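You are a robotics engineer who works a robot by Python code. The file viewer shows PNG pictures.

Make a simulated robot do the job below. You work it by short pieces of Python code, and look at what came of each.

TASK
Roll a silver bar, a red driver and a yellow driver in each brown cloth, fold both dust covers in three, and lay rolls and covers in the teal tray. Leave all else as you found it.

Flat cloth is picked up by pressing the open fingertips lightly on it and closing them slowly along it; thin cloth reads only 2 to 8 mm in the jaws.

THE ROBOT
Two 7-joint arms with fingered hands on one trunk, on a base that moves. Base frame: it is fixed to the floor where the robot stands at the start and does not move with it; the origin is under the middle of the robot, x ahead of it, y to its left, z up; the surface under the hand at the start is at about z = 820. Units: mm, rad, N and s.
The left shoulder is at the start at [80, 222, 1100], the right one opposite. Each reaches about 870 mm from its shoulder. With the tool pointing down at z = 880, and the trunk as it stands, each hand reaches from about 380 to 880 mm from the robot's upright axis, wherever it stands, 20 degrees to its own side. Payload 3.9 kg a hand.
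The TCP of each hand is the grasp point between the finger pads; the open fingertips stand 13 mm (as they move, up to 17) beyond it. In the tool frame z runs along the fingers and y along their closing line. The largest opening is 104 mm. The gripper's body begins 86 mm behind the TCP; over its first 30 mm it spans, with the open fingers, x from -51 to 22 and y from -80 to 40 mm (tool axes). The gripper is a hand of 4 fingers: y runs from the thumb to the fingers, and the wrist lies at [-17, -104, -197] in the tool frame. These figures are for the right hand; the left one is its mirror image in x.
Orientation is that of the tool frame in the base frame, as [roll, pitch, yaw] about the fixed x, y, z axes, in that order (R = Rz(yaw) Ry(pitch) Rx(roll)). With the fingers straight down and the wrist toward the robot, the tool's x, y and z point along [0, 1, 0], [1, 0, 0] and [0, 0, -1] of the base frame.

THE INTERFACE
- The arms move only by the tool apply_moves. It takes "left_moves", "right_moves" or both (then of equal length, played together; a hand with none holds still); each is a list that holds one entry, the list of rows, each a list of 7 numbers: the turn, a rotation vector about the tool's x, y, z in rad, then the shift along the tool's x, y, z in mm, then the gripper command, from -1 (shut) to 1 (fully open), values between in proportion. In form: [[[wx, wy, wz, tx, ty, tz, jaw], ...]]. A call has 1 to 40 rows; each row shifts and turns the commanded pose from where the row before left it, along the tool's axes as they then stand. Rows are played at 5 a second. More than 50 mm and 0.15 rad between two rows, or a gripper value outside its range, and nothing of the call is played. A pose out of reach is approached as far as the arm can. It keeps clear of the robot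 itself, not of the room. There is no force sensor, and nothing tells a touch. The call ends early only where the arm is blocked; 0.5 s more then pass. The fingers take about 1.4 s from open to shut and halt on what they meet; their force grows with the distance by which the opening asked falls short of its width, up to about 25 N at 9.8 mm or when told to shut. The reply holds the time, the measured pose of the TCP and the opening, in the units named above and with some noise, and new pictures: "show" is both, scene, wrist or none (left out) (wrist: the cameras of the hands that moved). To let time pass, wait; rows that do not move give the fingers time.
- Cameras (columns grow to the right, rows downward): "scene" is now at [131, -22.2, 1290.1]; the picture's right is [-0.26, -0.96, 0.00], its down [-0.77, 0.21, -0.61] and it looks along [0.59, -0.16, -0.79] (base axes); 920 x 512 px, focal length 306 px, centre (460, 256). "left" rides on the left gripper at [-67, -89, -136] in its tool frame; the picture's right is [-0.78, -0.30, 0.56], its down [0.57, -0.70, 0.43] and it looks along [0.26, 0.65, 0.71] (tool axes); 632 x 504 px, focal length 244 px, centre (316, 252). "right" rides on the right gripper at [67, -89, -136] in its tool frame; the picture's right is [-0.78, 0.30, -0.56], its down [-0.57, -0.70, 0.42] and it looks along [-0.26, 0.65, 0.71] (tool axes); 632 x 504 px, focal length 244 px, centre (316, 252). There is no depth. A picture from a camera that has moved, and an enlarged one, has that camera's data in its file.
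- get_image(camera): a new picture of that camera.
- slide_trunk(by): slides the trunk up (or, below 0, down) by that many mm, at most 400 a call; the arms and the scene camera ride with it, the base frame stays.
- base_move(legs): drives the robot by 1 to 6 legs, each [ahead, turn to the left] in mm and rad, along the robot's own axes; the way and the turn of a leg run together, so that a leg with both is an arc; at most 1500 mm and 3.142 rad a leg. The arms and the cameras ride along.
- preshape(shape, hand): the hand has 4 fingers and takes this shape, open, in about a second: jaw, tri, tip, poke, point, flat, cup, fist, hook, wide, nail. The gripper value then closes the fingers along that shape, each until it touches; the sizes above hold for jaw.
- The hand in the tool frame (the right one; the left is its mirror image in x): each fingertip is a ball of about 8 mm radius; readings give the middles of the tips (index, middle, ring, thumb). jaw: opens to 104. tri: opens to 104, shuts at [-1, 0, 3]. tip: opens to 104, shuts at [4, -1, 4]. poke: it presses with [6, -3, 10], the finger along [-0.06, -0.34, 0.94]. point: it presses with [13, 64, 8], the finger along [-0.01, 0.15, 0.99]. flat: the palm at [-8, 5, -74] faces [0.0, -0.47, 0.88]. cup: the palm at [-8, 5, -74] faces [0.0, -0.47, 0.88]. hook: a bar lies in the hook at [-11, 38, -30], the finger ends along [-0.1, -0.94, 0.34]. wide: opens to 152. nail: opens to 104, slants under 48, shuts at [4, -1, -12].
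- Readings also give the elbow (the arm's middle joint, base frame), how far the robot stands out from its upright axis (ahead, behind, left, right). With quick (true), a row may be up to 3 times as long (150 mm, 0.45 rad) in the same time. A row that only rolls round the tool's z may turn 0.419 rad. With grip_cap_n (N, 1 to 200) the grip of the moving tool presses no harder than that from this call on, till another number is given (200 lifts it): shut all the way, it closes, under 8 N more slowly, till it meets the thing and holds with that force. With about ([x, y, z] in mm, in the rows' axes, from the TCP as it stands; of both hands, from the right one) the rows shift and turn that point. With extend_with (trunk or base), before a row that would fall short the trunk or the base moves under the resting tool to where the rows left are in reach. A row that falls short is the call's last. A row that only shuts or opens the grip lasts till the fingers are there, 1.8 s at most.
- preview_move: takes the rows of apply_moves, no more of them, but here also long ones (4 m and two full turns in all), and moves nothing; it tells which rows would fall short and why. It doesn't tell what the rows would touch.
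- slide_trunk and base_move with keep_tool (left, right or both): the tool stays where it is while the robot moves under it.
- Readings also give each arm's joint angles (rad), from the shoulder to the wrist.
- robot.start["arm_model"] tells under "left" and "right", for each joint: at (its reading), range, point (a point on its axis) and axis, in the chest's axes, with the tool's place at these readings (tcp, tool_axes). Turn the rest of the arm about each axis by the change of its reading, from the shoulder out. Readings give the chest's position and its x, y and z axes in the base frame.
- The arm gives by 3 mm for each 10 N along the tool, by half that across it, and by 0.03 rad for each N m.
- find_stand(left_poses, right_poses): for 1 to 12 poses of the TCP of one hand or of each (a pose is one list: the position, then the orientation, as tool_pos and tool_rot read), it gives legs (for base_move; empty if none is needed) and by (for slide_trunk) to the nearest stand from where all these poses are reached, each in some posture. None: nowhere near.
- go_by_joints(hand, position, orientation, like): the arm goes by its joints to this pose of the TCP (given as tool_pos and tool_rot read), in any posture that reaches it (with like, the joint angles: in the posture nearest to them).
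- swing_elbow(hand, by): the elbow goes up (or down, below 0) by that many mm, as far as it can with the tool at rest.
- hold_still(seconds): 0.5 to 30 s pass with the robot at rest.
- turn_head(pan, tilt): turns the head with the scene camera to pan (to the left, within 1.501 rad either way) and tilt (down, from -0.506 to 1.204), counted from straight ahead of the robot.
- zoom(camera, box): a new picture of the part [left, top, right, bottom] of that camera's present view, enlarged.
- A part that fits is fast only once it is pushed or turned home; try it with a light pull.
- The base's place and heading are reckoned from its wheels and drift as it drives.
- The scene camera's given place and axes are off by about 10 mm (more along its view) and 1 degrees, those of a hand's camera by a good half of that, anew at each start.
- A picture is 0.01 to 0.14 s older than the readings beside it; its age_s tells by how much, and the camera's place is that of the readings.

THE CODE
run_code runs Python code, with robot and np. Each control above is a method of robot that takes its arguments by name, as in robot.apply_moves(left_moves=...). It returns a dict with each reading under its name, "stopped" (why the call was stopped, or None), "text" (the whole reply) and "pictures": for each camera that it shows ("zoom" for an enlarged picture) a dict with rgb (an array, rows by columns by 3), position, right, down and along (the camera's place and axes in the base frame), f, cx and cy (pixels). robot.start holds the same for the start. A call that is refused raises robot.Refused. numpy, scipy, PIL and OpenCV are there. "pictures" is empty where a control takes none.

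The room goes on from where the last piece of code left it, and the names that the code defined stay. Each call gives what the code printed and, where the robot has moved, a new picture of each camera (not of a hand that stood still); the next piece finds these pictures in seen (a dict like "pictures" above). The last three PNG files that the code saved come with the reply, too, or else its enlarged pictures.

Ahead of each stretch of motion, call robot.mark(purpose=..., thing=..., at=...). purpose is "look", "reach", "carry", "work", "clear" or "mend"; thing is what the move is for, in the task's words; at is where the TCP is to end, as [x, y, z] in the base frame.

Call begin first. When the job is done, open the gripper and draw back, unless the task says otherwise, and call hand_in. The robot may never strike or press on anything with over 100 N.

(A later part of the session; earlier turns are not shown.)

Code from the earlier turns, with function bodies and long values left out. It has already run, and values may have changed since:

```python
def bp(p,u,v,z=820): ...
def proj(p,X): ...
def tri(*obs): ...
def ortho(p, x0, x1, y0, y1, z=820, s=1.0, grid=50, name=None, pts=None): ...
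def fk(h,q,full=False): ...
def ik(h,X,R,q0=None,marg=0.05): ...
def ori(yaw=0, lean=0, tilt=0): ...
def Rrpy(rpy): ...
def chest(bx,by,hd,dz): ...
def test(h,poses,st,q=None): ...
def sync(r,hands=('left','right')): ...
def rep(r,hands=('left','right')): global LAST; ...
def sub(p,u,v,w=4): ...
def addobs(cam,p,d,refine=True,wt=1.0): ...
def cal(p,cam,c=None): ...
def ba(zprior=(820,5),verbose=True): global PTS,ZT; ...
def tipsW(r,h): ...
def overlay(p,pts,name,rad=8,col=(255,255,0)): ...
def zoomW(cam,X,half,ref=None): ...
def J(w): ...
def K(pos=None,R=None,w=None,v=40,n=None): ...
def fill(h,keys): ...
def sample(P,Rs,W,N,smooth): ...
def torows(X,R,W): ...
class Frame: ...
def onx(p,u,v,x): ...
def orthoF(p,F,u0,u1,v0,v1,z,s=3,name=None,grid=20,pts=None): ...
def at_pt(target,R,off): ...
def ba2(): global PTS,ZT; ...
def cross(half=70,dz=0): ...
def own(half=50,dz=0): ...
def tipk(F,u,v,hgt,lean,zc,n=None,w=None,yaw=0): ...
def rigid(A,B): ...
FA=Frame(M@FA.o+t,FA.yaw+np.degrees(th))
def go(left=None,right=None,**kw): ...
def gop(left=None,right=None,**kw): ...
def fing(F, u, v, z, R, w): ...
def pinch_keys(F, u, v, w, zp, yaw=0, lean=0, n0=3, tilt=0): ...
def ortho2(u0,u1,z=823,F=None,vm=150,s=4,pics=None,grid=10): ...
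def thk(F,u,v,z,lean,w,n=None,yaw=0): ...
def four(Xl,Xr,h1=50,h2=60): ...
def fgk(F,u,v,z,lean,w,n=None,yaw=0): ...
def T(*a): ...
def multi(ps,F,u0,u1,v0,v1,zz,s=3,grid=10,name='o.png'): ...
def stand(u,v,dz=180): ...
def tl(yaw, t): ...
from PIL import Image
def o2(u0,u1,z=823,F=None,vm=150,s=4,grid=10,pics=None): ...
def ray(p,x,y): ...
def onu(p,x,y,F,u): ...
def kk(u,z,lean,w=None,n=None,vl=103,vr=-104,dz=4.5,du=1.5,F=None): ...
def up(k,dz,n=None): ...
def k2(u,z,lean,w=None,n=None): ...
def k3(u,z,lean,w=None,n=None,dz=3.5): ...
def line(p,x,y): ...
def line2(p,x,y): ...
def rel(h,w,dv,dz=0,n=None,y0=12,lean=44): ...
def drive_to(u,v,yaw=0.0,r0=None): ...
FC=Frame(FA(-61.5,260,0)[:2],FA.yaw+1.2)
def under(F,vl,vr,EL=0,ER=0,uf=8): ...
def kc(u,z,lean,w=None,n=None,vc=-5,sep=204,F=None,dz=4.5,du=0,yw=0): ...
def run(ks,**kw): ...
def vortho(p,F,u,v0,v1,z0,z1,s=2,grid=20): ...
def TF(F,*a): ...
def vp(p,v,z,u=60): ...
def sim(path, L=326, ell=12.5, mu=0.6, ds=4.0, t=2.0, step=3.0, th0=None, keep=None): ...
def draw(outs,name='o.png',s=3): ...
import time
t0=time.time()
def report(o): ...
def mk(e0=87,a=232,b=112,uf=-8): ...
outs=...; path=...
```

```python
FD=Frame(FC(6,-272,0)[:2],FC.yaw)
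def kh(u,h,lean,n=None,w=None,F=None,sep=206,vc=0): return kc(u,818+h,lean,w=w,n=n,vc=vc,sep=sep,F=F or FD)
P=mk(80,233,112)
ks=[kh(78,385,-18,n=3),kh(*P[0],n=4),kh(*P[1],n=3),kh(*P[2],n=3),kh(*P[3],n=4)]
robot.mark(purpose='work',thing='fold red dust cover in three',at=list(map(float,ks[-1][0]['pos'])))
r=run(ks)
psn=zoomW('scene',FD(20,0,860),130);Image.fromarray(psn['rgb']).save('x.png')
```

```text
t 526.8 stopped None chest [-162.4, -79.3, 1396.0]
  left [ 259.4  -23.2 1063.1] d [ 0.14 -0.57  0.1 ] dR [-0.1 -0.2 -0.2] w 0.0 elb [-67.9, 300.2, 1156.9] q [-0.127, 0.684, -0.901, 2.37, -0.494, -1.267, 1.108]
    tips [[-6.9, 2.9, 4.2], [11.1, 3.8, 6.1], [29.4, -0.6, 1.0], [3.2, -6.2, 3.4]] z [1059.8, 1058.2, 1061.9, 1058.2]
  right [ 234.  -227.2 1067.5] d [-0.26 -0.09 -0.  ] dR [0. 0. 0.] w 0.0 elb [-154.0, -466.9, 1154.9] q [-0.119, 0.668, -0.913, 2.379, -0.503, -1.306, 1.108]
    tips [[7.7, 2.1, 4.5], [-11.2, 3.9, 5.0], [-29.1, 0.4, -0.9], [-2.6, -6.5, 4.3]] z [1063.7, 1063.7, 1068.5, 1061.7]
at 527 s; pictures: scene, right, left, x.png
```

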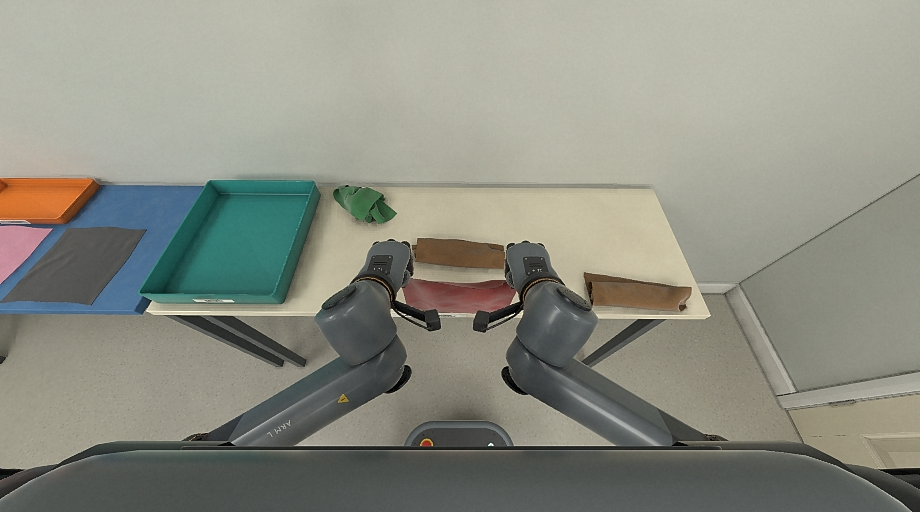

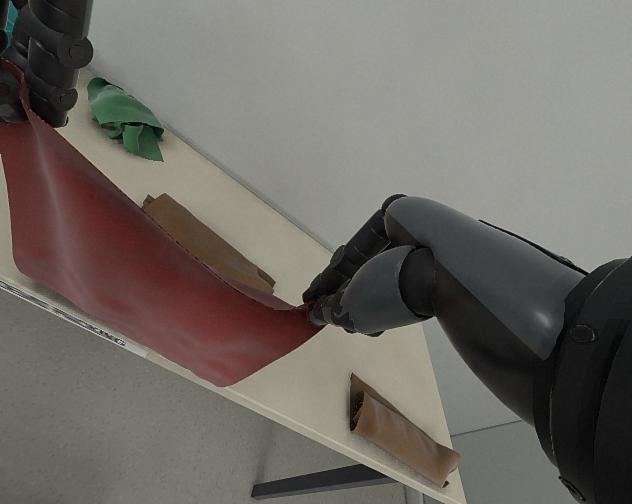

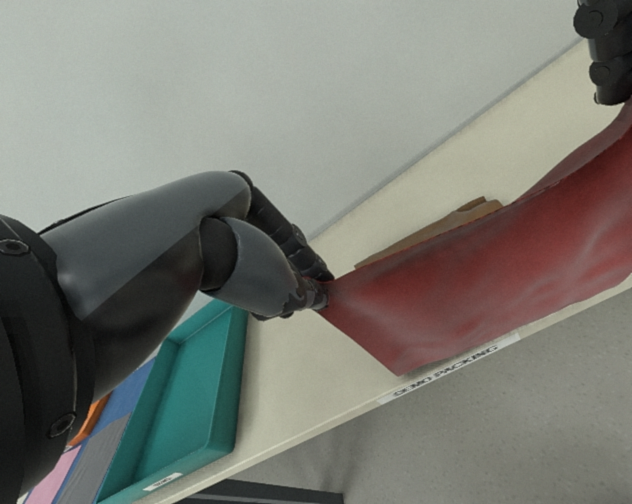

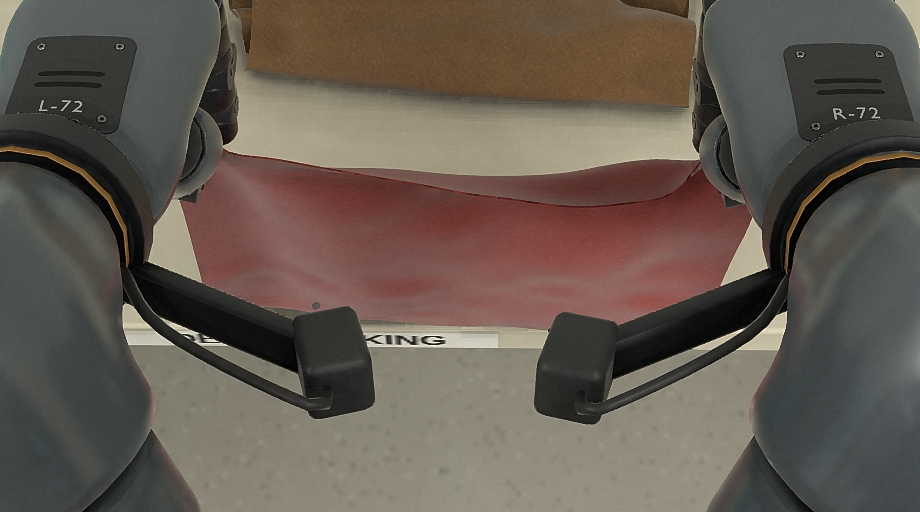

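```python
def pics3(X,half=130):
    return zoomW('scene',X,half),cal(robot.get_image(camera='left')['pictures']['left'],'left'),cal(robot.get_image(camera='right')['pictures']['right'],'right')
def stack(ps,F,u0,u1,v0,v1,zs,s=3,grid=10,name='o.png'):
    ims=[]
    for p_,z_ in zip(ps,zs):
        orthoF(p_,F,u0,u1,v0,v1,z_,s=s,name='/tmp/a.jpg',grid=grid);ims.append(np.array(Image.open('/tmp/a.jpg').convert('RGB')))
    Image.fromarray(np.vstack(ims)).save(name)
ps=pics3(FD(20,0,860))
stack(ps,FD,-30,100,-170,170,[822,818,822],s=3)
```

```text
at 527 s; pictures: o.png
```

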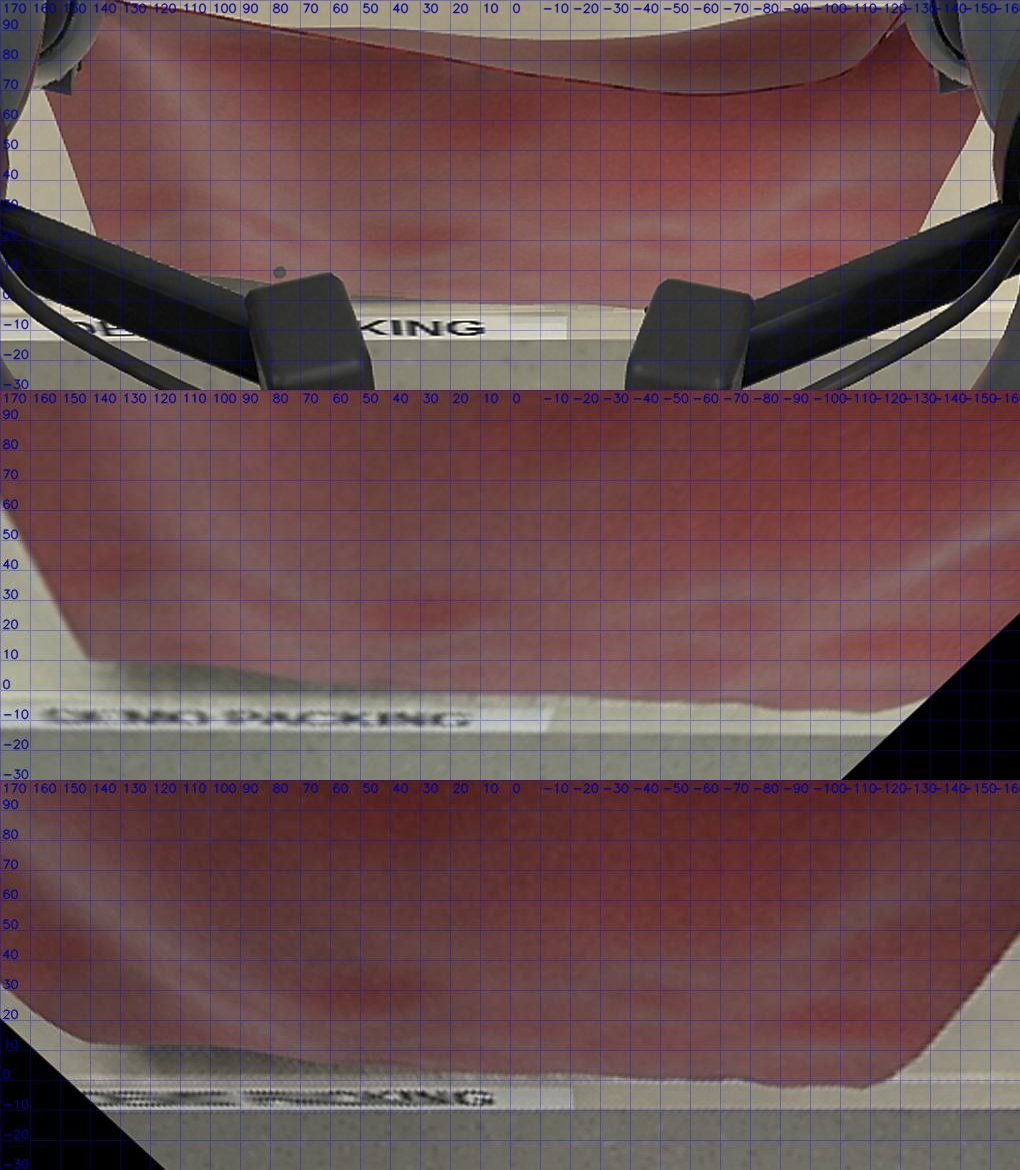

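```python
def kh2(u,h,lean,n=None,w=None,F=None,sep=206,vc=0,ex=7,du=0): return kc(u,818+h-2,lean,w=w,n=n,vc=vc,sep=sep,F=F or FD,dz=4.5+ex,du=du)
ks=[kh2(*P[4],n=3),kh2(*P[5],n=4),kh2(*P[6],n=4),kh2(*P[7],n=4)]
r=run(ks)
ps=pics3(FD(40,0,850));Image.fromarray(ps[0]['rgb']).save('x.png')
stack(ps[:1],FD,-40,130,-170,170,[826],s=3)
```

```text
t 530.7 stopped None chest [-163.3, -79.2, 1395.8]
  left [402.3 -40.6 939.1] d [ 0.11 -0.49  1.1 ] dR [-0.  -0.1 -0.2] w 0.0 elb [49.1, 228.9, 1146.1] q [0.281, 0.473, -0.808, 1.684, 0.007, -1.115, 0.967]
    tips [[-6.9, 2.9, 4.2], [11.1, 3.8, 6.1], [29.4, -0.6, 1.0], [3.0, -5.3, 3.4]] z [934.9, 933.0, 938.1, 935.7]
  right [ 376.8 -244.4  949.3] d [-0.4   0.18 -0.2 ] dR [-0.  -0.3  0.2] w 0.0 elb [-27.8, -427.1, 1144.0] q [0.272, 0.469, -0.794, 1.717, -0.005, -1.15, 0.97]
    tips [[6.9, 3.2, 4.0], [-11.2, 3.9, 5.0], [-29.1, 0.4, -0.9], [-1.7, -4.9, 3.9]] z [945.3, 944.3, 950.2, 945.4]
at 531 s; pictures: scene, right, left, x.png, o.png
```

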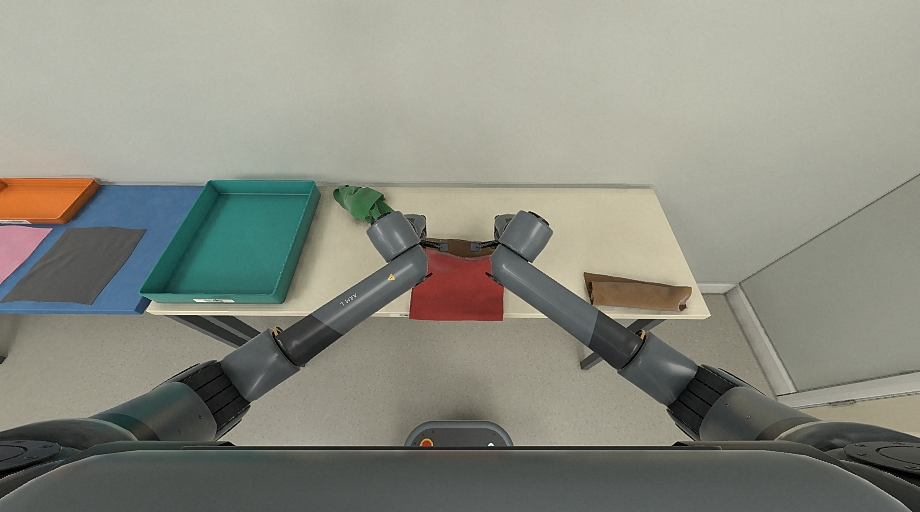

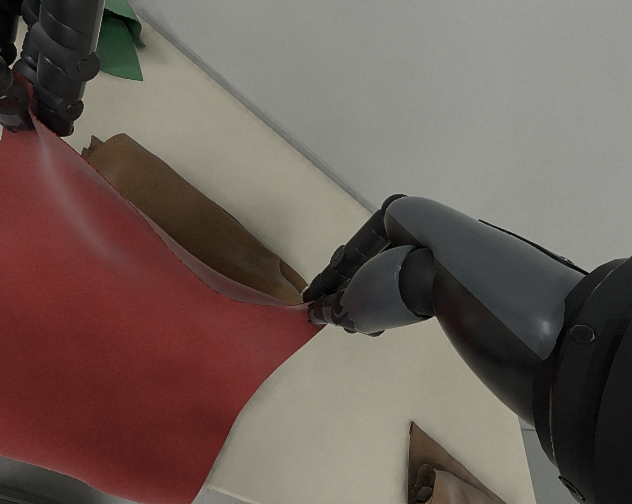

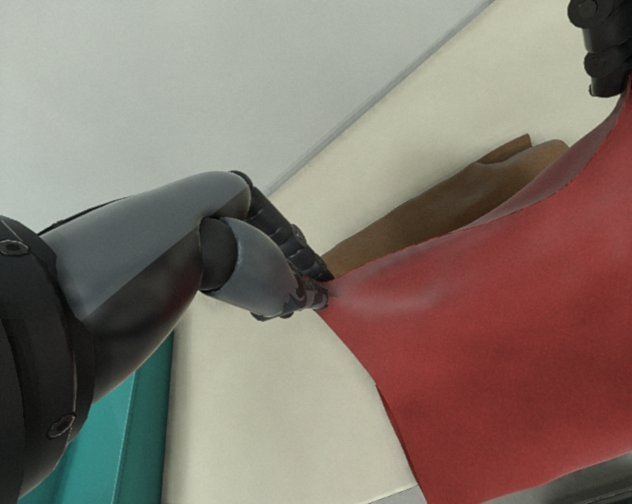

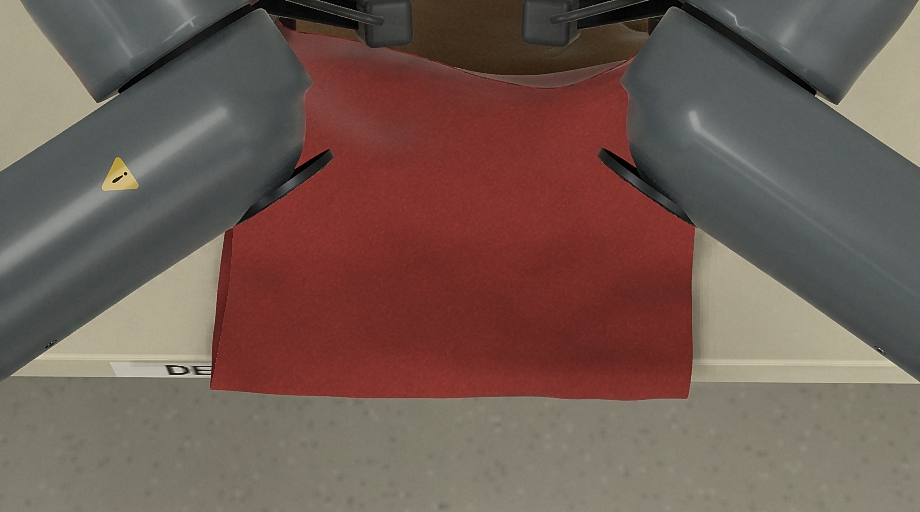

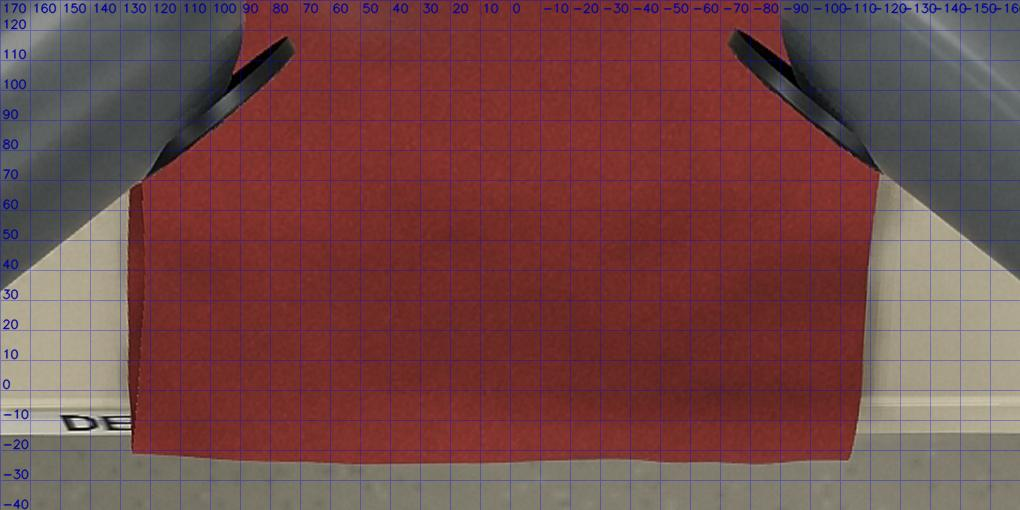

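```python
ks=[kh2(*P[8],n=3),kh2(*P[9],n=4,ex=4,du=-3),kh2(0,24,-24,n=5,ex=2,du=-6)]
r=run(ks)
ps=pics3(FD(40,0,840),110);Image.fromarray(ps[0]['rgb']).save('x.png')
stack(ps[:1],FD,-40,130,-170,170,[828],s=3)
```

```text
t 533.7 stopped None chest [-163.1, -79.1, 1396.0]
  left [281.5 -25.3 839.4] d [ 0.41  0.   -0.6 ] dR [-0.2  0.   0.2] w 0.0 elb [-87.9, 247.9, 1128.8] q [-0.166, 0.471, -0.883, 1.48, -1.23, -0.689, 1.852]
    tips [[-6.9, 2.9, 4.2], [10.4, 4.7, 5.1], [29.4, -0.6, 1.0], [2.9, -6.4, 2.5]] z [836.8, 836.6, 838.2, 834.5]
  right [ 249.4 -228.7  847.2] d [-0.74  0.35  0.7 ] dR [ 0.3 -0.   0.1] w 0.0 elb [-171.0, -416.1, 1131.0] q [-0.188, 0.48, -0.892, 1.525, -1.215, -0.717, 1.826]
    tips [[6.7, 2.2, 3.7], [-11.2, 3.9, 5.0], [-29.1, 0.4, -0.9], [-2.5, -6.5, 3.9]] z [844.7, 844.2, 848.0, 841.0]
at 534 s; pictures: scene, right, left, x.png, o.png
```

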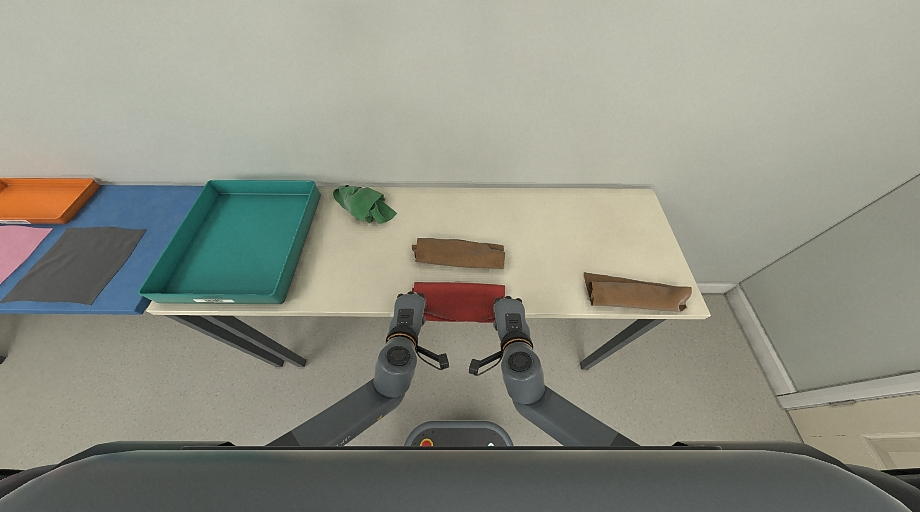

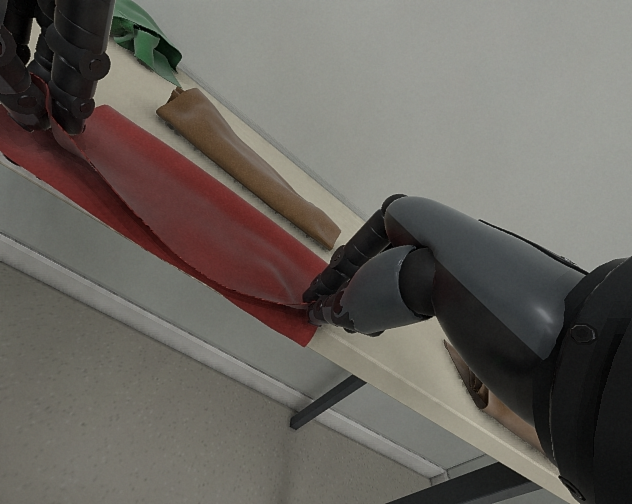

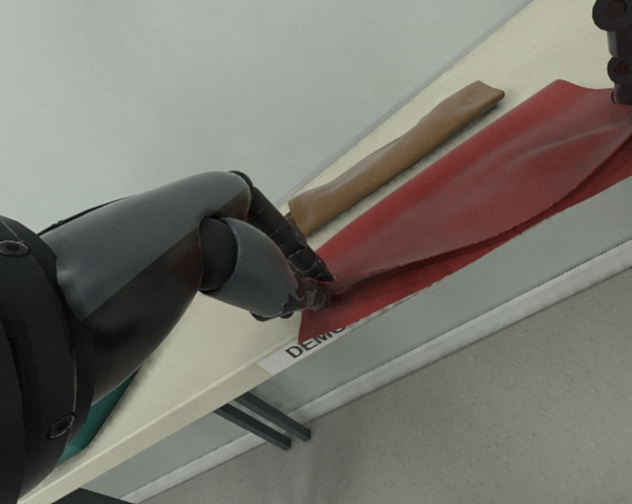

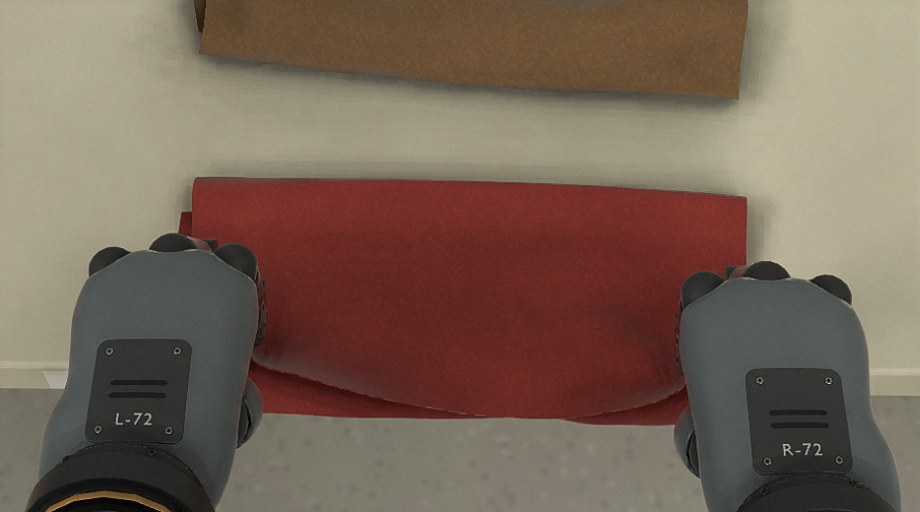

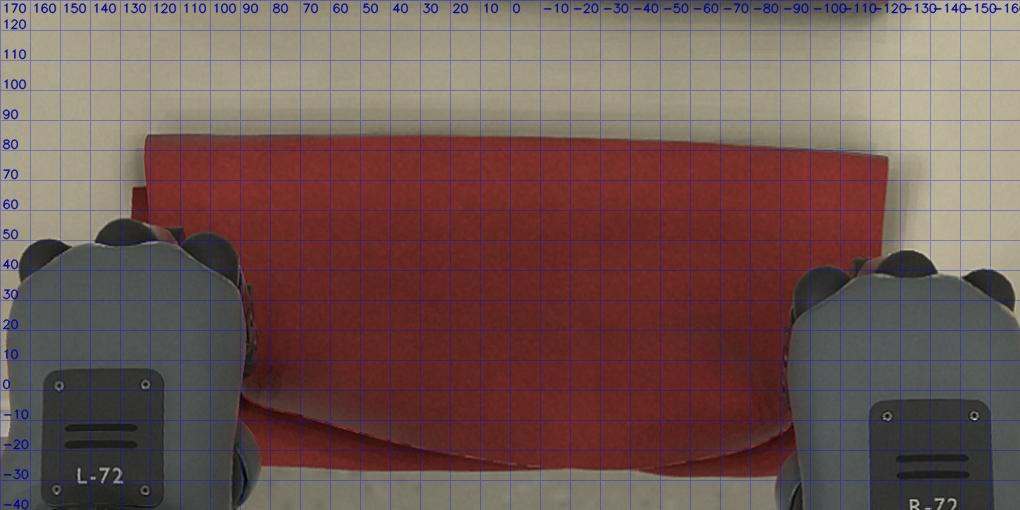

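```python
a=kh2(-7,18,-24,n=2,ex=2,du=-3)
r=run([a],quiet=True)
robot.mark(purpose='clear',thing='red dust cover',at=list(map(float,FD(10,175,960))))
kl=[rel('left',22,0,2,n=3,y0=4),K(FD(-42,110,846),FD.R(0,-22),30,n=3),K(FD(-25,140,900),FD.R(0,-10),40),K(FD(20,175,960),FD.R(0,4),44)]
kr=[rel('right',22,0,2,n=3,y0=4),K(FD(-45,-110,852),FD.R(0,-22),30,n=3),K(FD(-25,-140,905),FD.R(0,-10),40),K(FD(20,-175,965),FD.R(0,4),44)]
r=gop(left=kl,right=kr)
ps=pics3(FD(40,0,840),110);Image.fromarray(ps[0]['rgb']).save('x.png')
stack(ps,FD,-40,110,-150,150,[828,824,828],s=2.5)
```

```text
t 538.0 stopped None chest [-163.4, -79.2, 1396.6]
  left [309.6  43.8 959.4] d [-0.08  0.06 -0.6 ] dR [-0.1  0.  -0.1] w 43.7 elb [-24.9, 316.9, 1175.1] q [0.0, 0.768, -0.733, 2.096, 0.077, -1.169, 0.969]
    tips [[-8.4, 29.7, 4.1], [10.6, 30.3, 4.2], [31.0, 29.5, 0.3], [0.1, -31.1, 3.0]] z [953.3, 953.1, 957.0, 958.6]
  right [ 267.9 -304.3  964.6] d [ 0.68 -0.62 -0.4 ] dR [0.3 0.1 0. ] w 43.7 elb [-119.1, -494.0, 1173.0] q [-0.005, 0.757, -0.723, 2.112, 0.075, -1.197, 0.972]
    tips [[9.1, 29.4, 3.7], [-11.1, 29.5, 4.5], [-31.7, 29.6, 0.4], [0.1, -29.8, 2.3]] z [958.9, 957.9, 961.9, 964.4]
at 538 s; pictures: scene, right, left, x.png, o.png
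```

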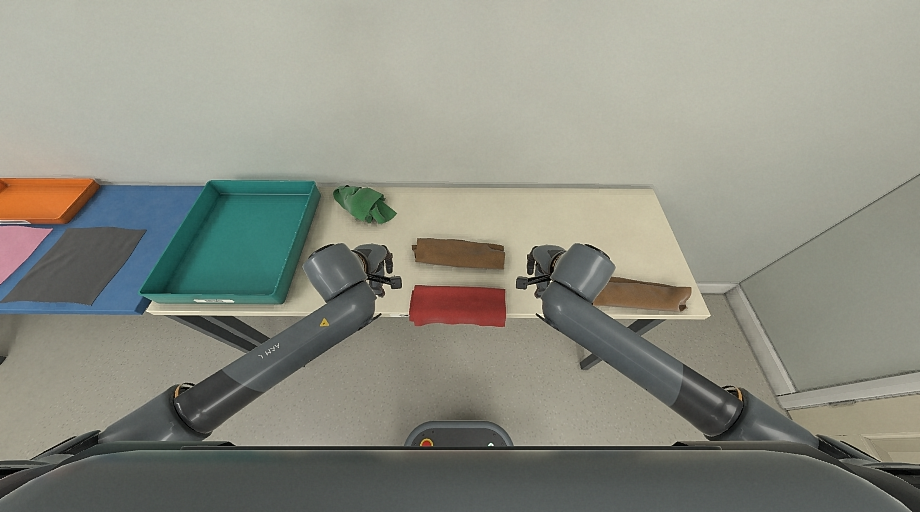

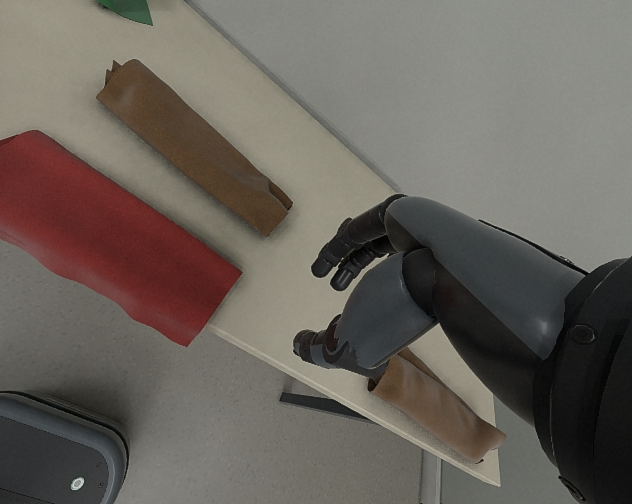

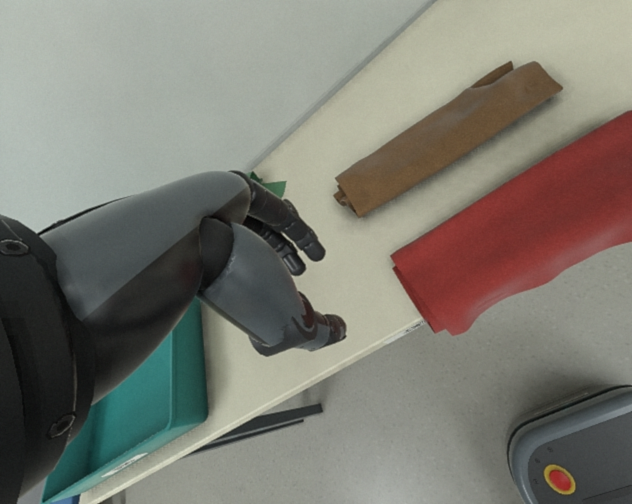

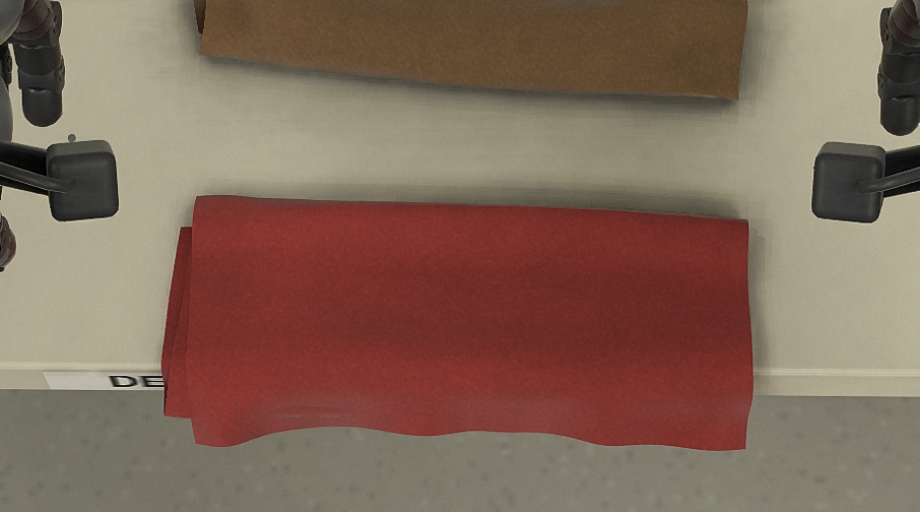

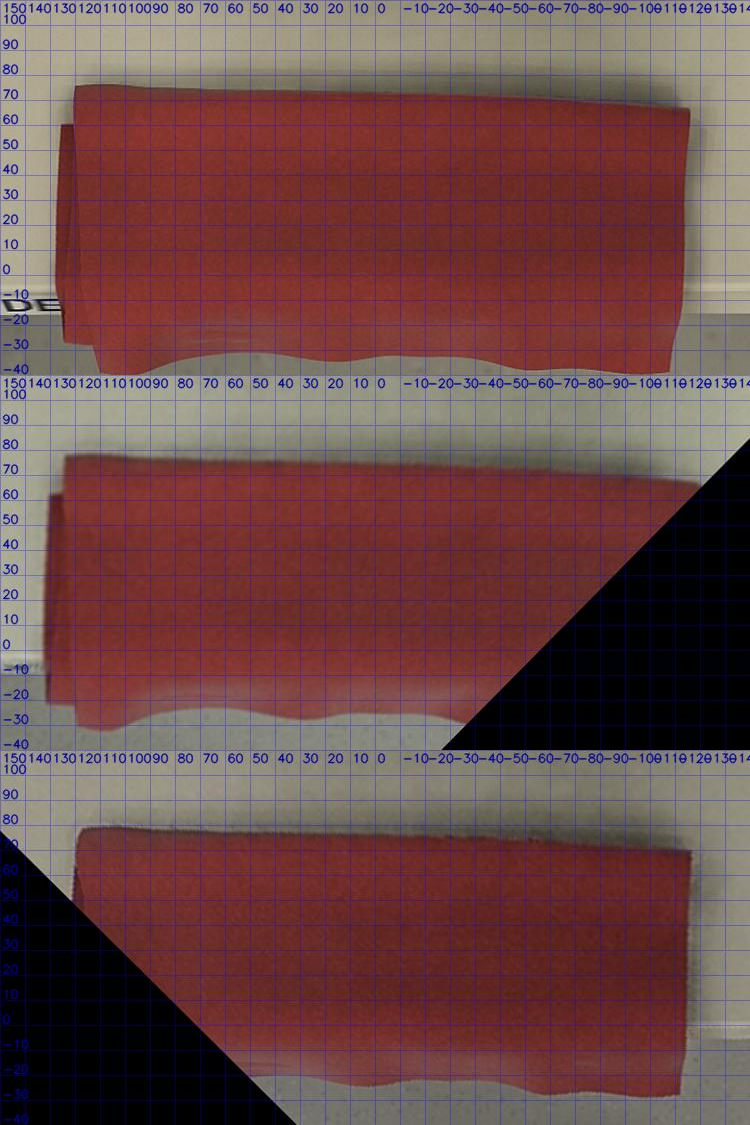

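```python
robot.mark(purpose='mend',thing='red dust cover',at=list(map(float,fgk(FD,60,103,827,6,44)['pos'])))
r=gop(left=[fgk(FD,40,108,860,8,44),fgk(FD,40,103,827,8,44,n=4),fgk(FD,59,103,827,8,44,n=5)],
      right=[fgk(FD,38,-105,865,8,44),fgk(FD,38,-100,831,8,44,n=4),fgk(FD,60,-100,831,8,44,n=5)])
ps=pics3(FD(40,0,840),110);Image.fromarray(ps[0]['rgb']).save('x.png')
stack(ps,FD,-40,110,-150,150,[828,824,828],s=2.5)
```

```text
t 541.1 stopped None chest [-163.8, -79.1, 1396.3]
  left [311.2 -29.4 835.5] d [ 0.48 -0.47  0.36] dR [-0.  -0.2  0. ] w 43.5 elb [2.0, 236.0, 1133.0] q [0.131, 0.471, -0.918, 1.6, -0.058, -1.016, 1.059]
    tips [[-8.9, 29.2, 4.1], [10.8, 29.3, 4.3], [31.0, 29.5, 0.3], [0.1, -31.1, 3.0]] z [827.5, 827.3, 831.2, 836.7]
  right [ 288.6 -231.3  840.9] d [ 1.51 -0.75  1.76] dR [-0.2 -0.4  0.1] w 43.7 elb [-72.9, -422.1, 1132.0] q [0.131, 0.464, -0.918, 1.613, -0.068, -1.038, 1.07]
    tips [[9.1, 29.4, 3.7], [-11.1, 29.5, 4.5], [-31.7, 29.6, 0.4], [0.1, -29.8, 2.3]] z [833.3, 832.6, 836.7, 842.6]
at 541 s; pictures: scene, right, left, x.png, o.png
```

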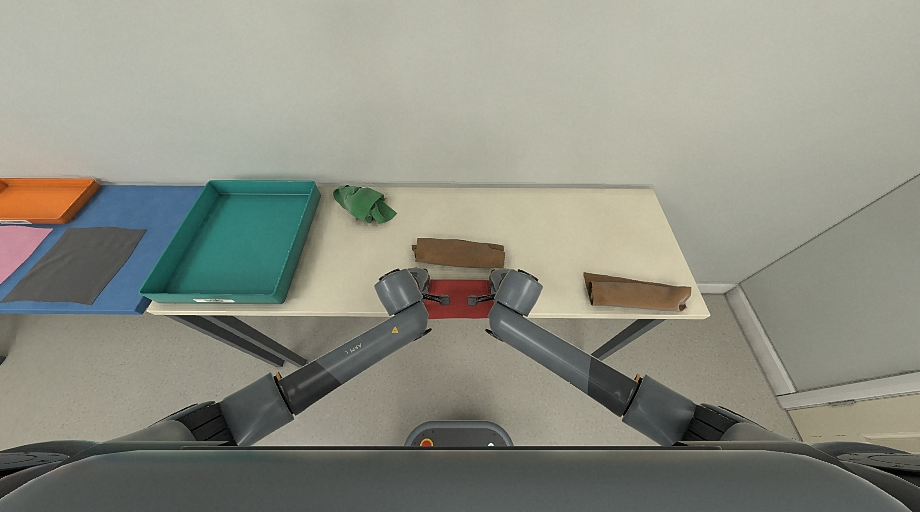

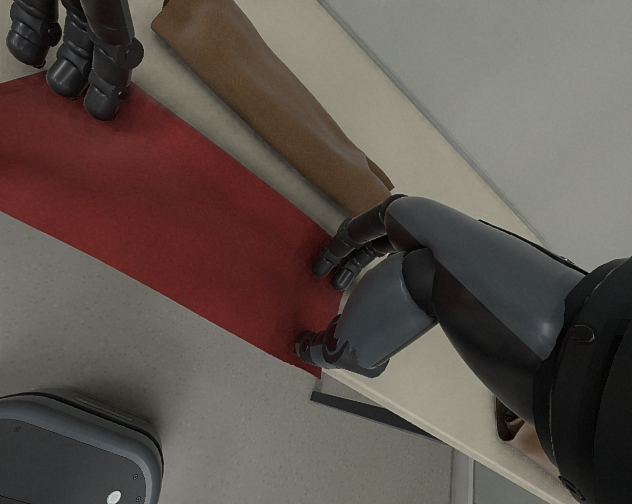

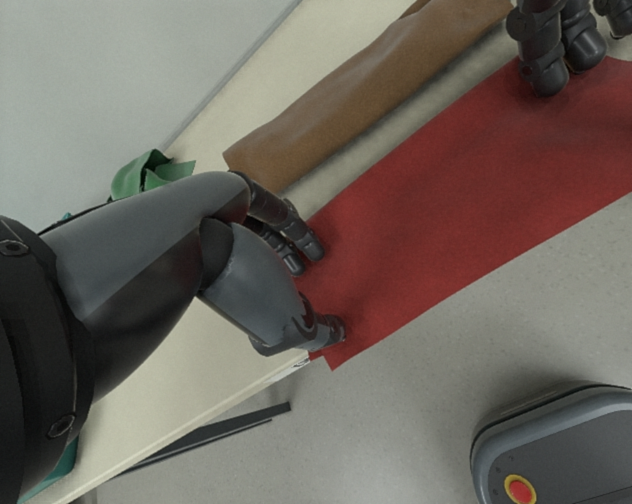

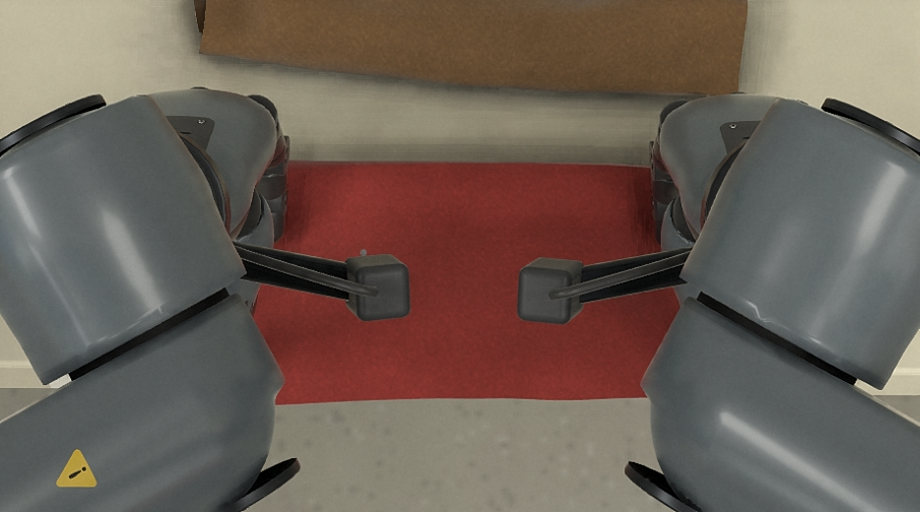

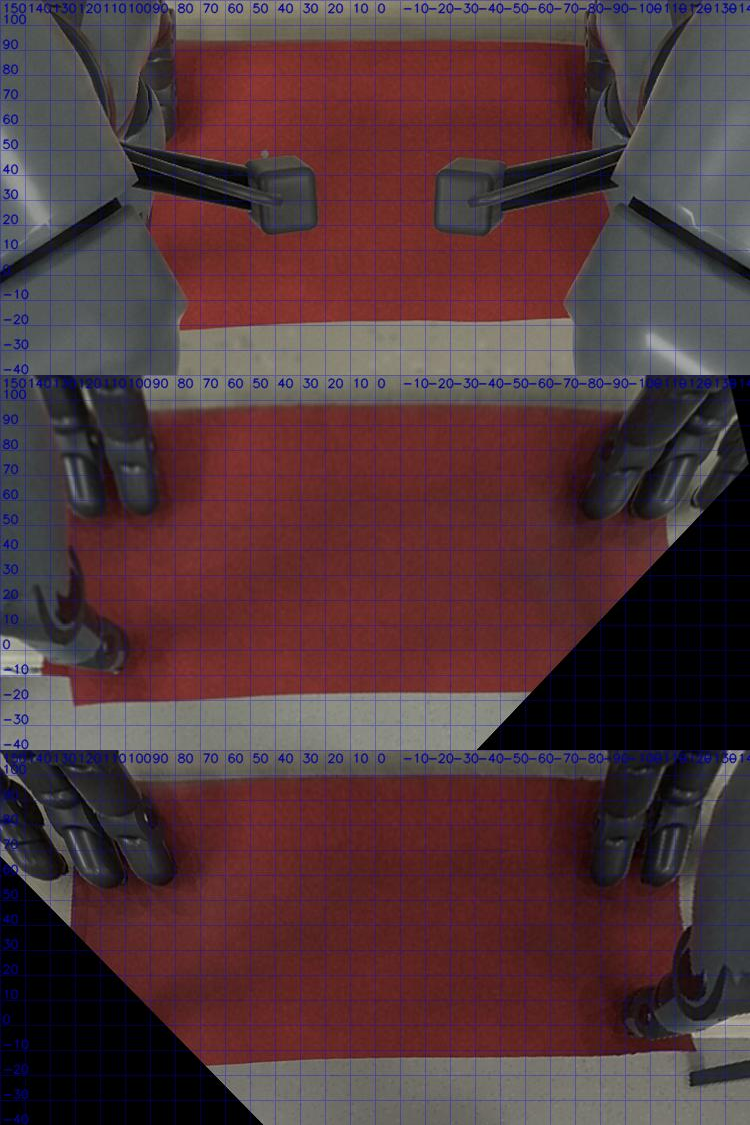

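```python
robot.mark(purpose='clear',thing='red dust cover',at=list(map(float,FD(60,200,970))))
r=gop(left=[fgk(FD,59,105,850,8,44,n=2),K(FD(50,210,975),FD.R(0,4),44)],right=[fgk(FD,60,-102,854,8,44,n=2),K(FD(50,-210,980),FD.R(0,4),44)])
g0=zoomW('scene',FD(385,300,835),75);Image.fromarray(g0['rgb']).save('y.png')
ps=pics3(FD(40,0,840),110);Image.fromarray(ps[0]['rgb']).save('x.png')
```

```text
t 543.9 stopped None chest [-162.8, -79.0, 1396.3]
  left [344.   74.5 974.2] d [ 0.29 -0.34 -0.8 ] dR [-0.1  0.2 -0. ] w 44.2 elb [-8.1, 329.1, 1188.0] q [0.047, 0.827, -0.653, 2.066, 0.22, -1.147, 0.904]
    tips [[-9.0, 29.4, 3.4], [11.4, 30.1, 4.0], [31.0, 29.5, 0.3], [0.1, -31.1, 3.0]] z [968.7, 968.0, 971.7, 973.5]
  right [ 293.3 -341.8  980.2] d [0.55 0.26 0.2 ] dR [ 0.1 -0.1 -0. ] w 44.4 elb [-108.1, -510.2, 1186.1] q [0.035, 0.819, -0.642, 2.089, 0.202, -1.171, 0.915]
    tips [[10.3, 29.3, 4.1], [-11.1, 29.5, 4.5], [-31.7, 29.6, 0.4], [-0.1, -30.7, 1.9]] z [974.2, 973.7, 977.7, 980.4]
at 544 s; pictures: scene, right, left, y.png, x.png
```

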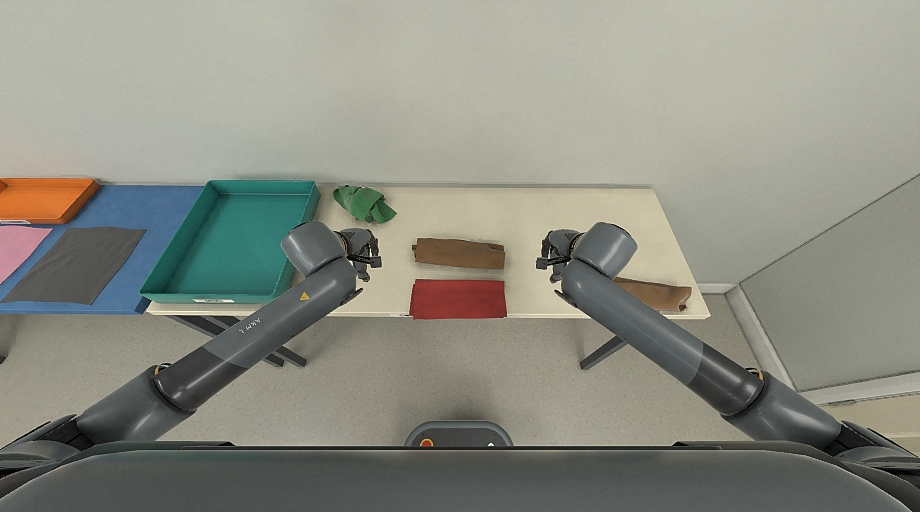

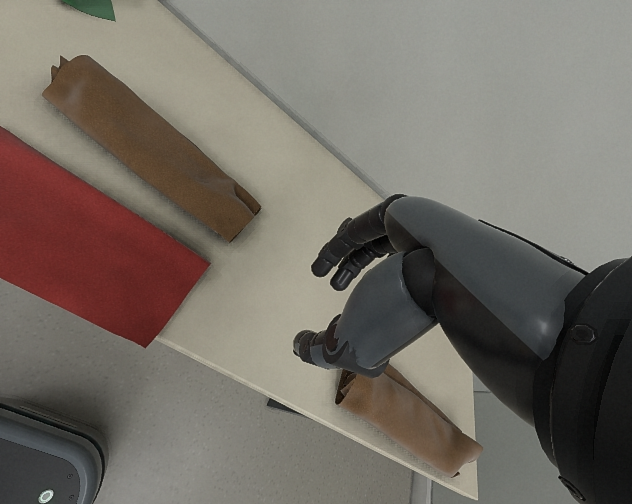

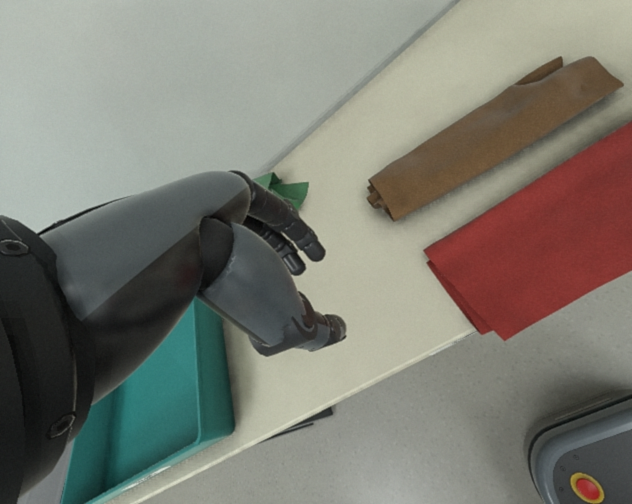

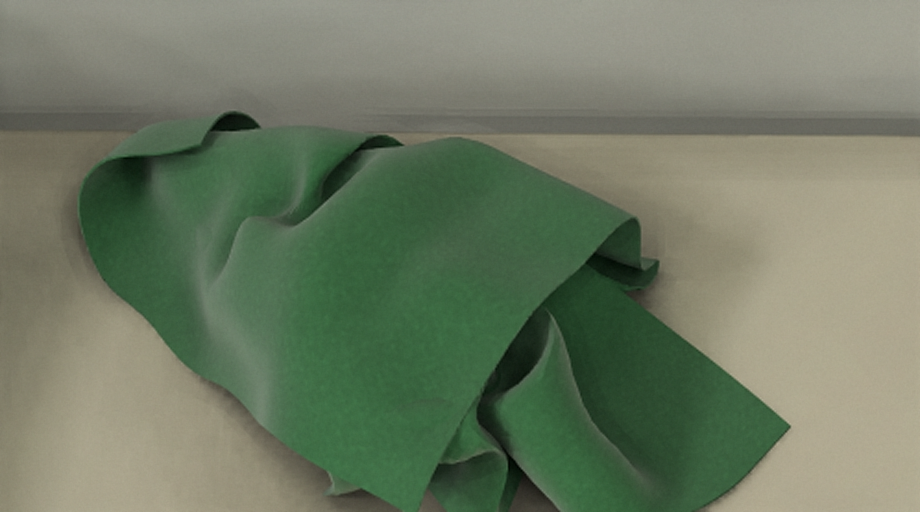

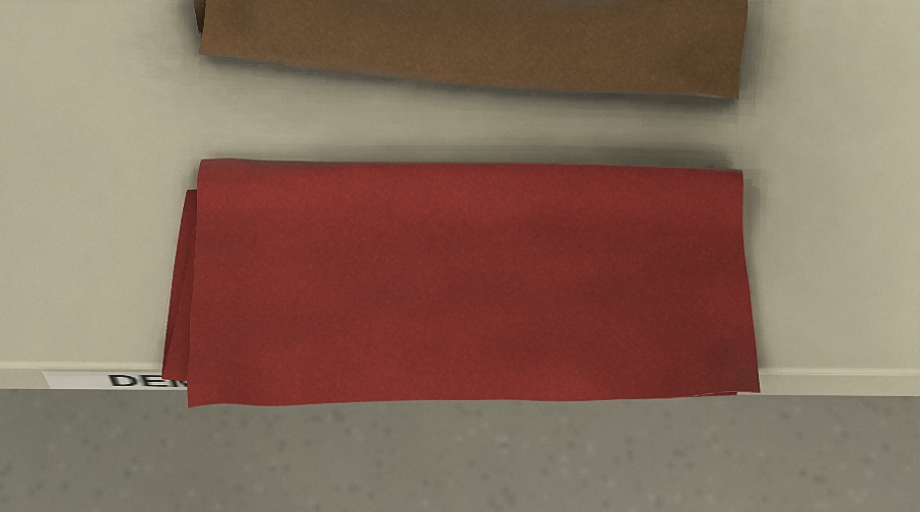

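```python
tgt=FA.inv(FD(-385,275,0));legs=drive_to(tgt[0],tgt[1],1.2);print(legs)
robot.mark(purpose='reach',thing='green dust cover',at=list(map(float,FD(100,485,975))))
r=robot.base_move(legs=legs);sync(r);rep(r)
print(r['robot x, y, heading'],FD.inv(np.r_[r['robot x, y, heading'][:2],0]))
g1=zoomW('scene',FD(370,300,835),85);Image.fromarray(g1['rgb']).save('x.png')
```

```text
[[0, 1.3856617028740175], [284.1369853057594, 0], [0, -1.3922845367384225]]
t 552.8 stopped None chest [-80.7, 183.7, 1396.1]
  left [427.1 333.8 974.5] d [0. 0. 0.] dR [0. 0. 0.] w 44.2 elb [76.1, 590.9, 1189.1] q [0.045, 0.827, -0.649, 2.068, 0.22, -1.147, 0.902]
    tips [[-9.0, 29.4, 3.4], [11.4, 30.1, 4.0], [31.0, 29.5, 0.3], [0.1, -31.1, 3.0]] z [969.0, 968.3, 972.0, 973.8]
  right [373.5 -82.8 980.7] d [0. 0. 0.] dR [0. 0. 0.] w 44.4 elb [-28.9, -248.1, 1185.9] q [0.037, 0.817, -0.641, 2.089, 0.206, -1.175, 0.911]
    tips [[10.3, 29.3, 4.1], [-11.1, 29.5, 4.5], [-31.7, 29.6, 0.4], [-0.1, -30.7, 1.9]] z [974.6, 974.2, 978.2, 980.9]
[-80.0, 185.3, -0.124] [-383.98  268.24    0.  ]
at 553 s; pictures: scene, right, left, x.png
```

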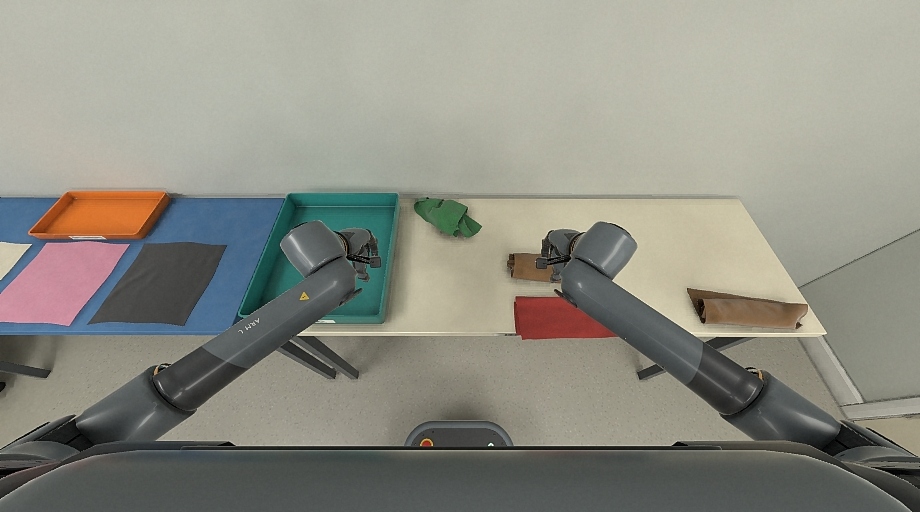

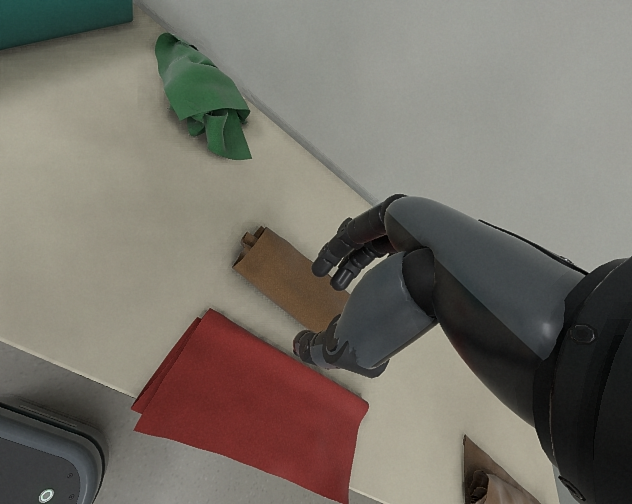

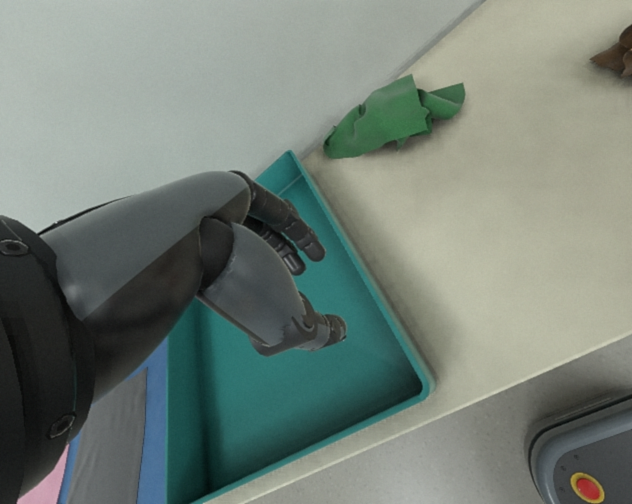

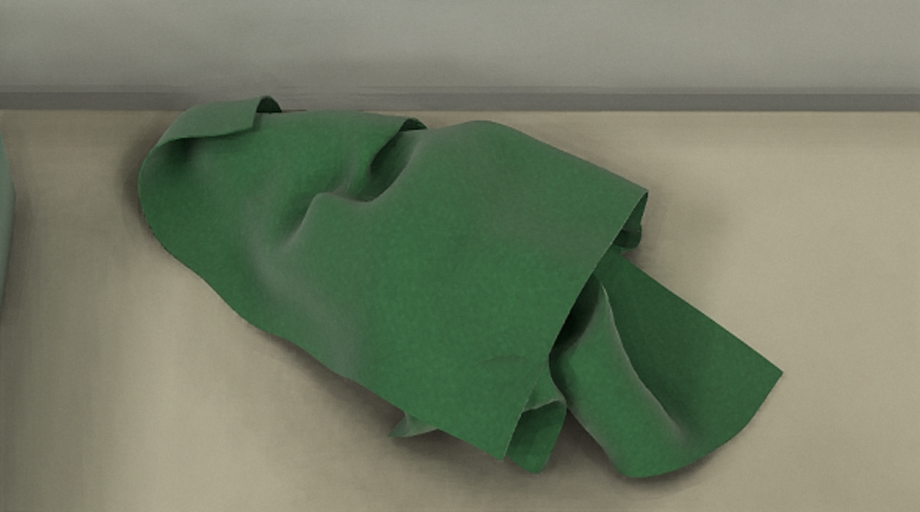

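```python
gl=zoomW('left',FD(370,300,835),115);gr=zoomW('right',FD(370,300,835),115)
Image.fromarray(np.hstack([gl['rgb'],gr['rgb']])).resize((1896,756),Image.LANCZOS).save('y.png')
ps=pics3(FD(20,270,822),200)
stack(ps,FD,-30,30,0,560,[822,818,822],s=2.5)
```

```text
at 553 s; pictures: y.png, o.png
```

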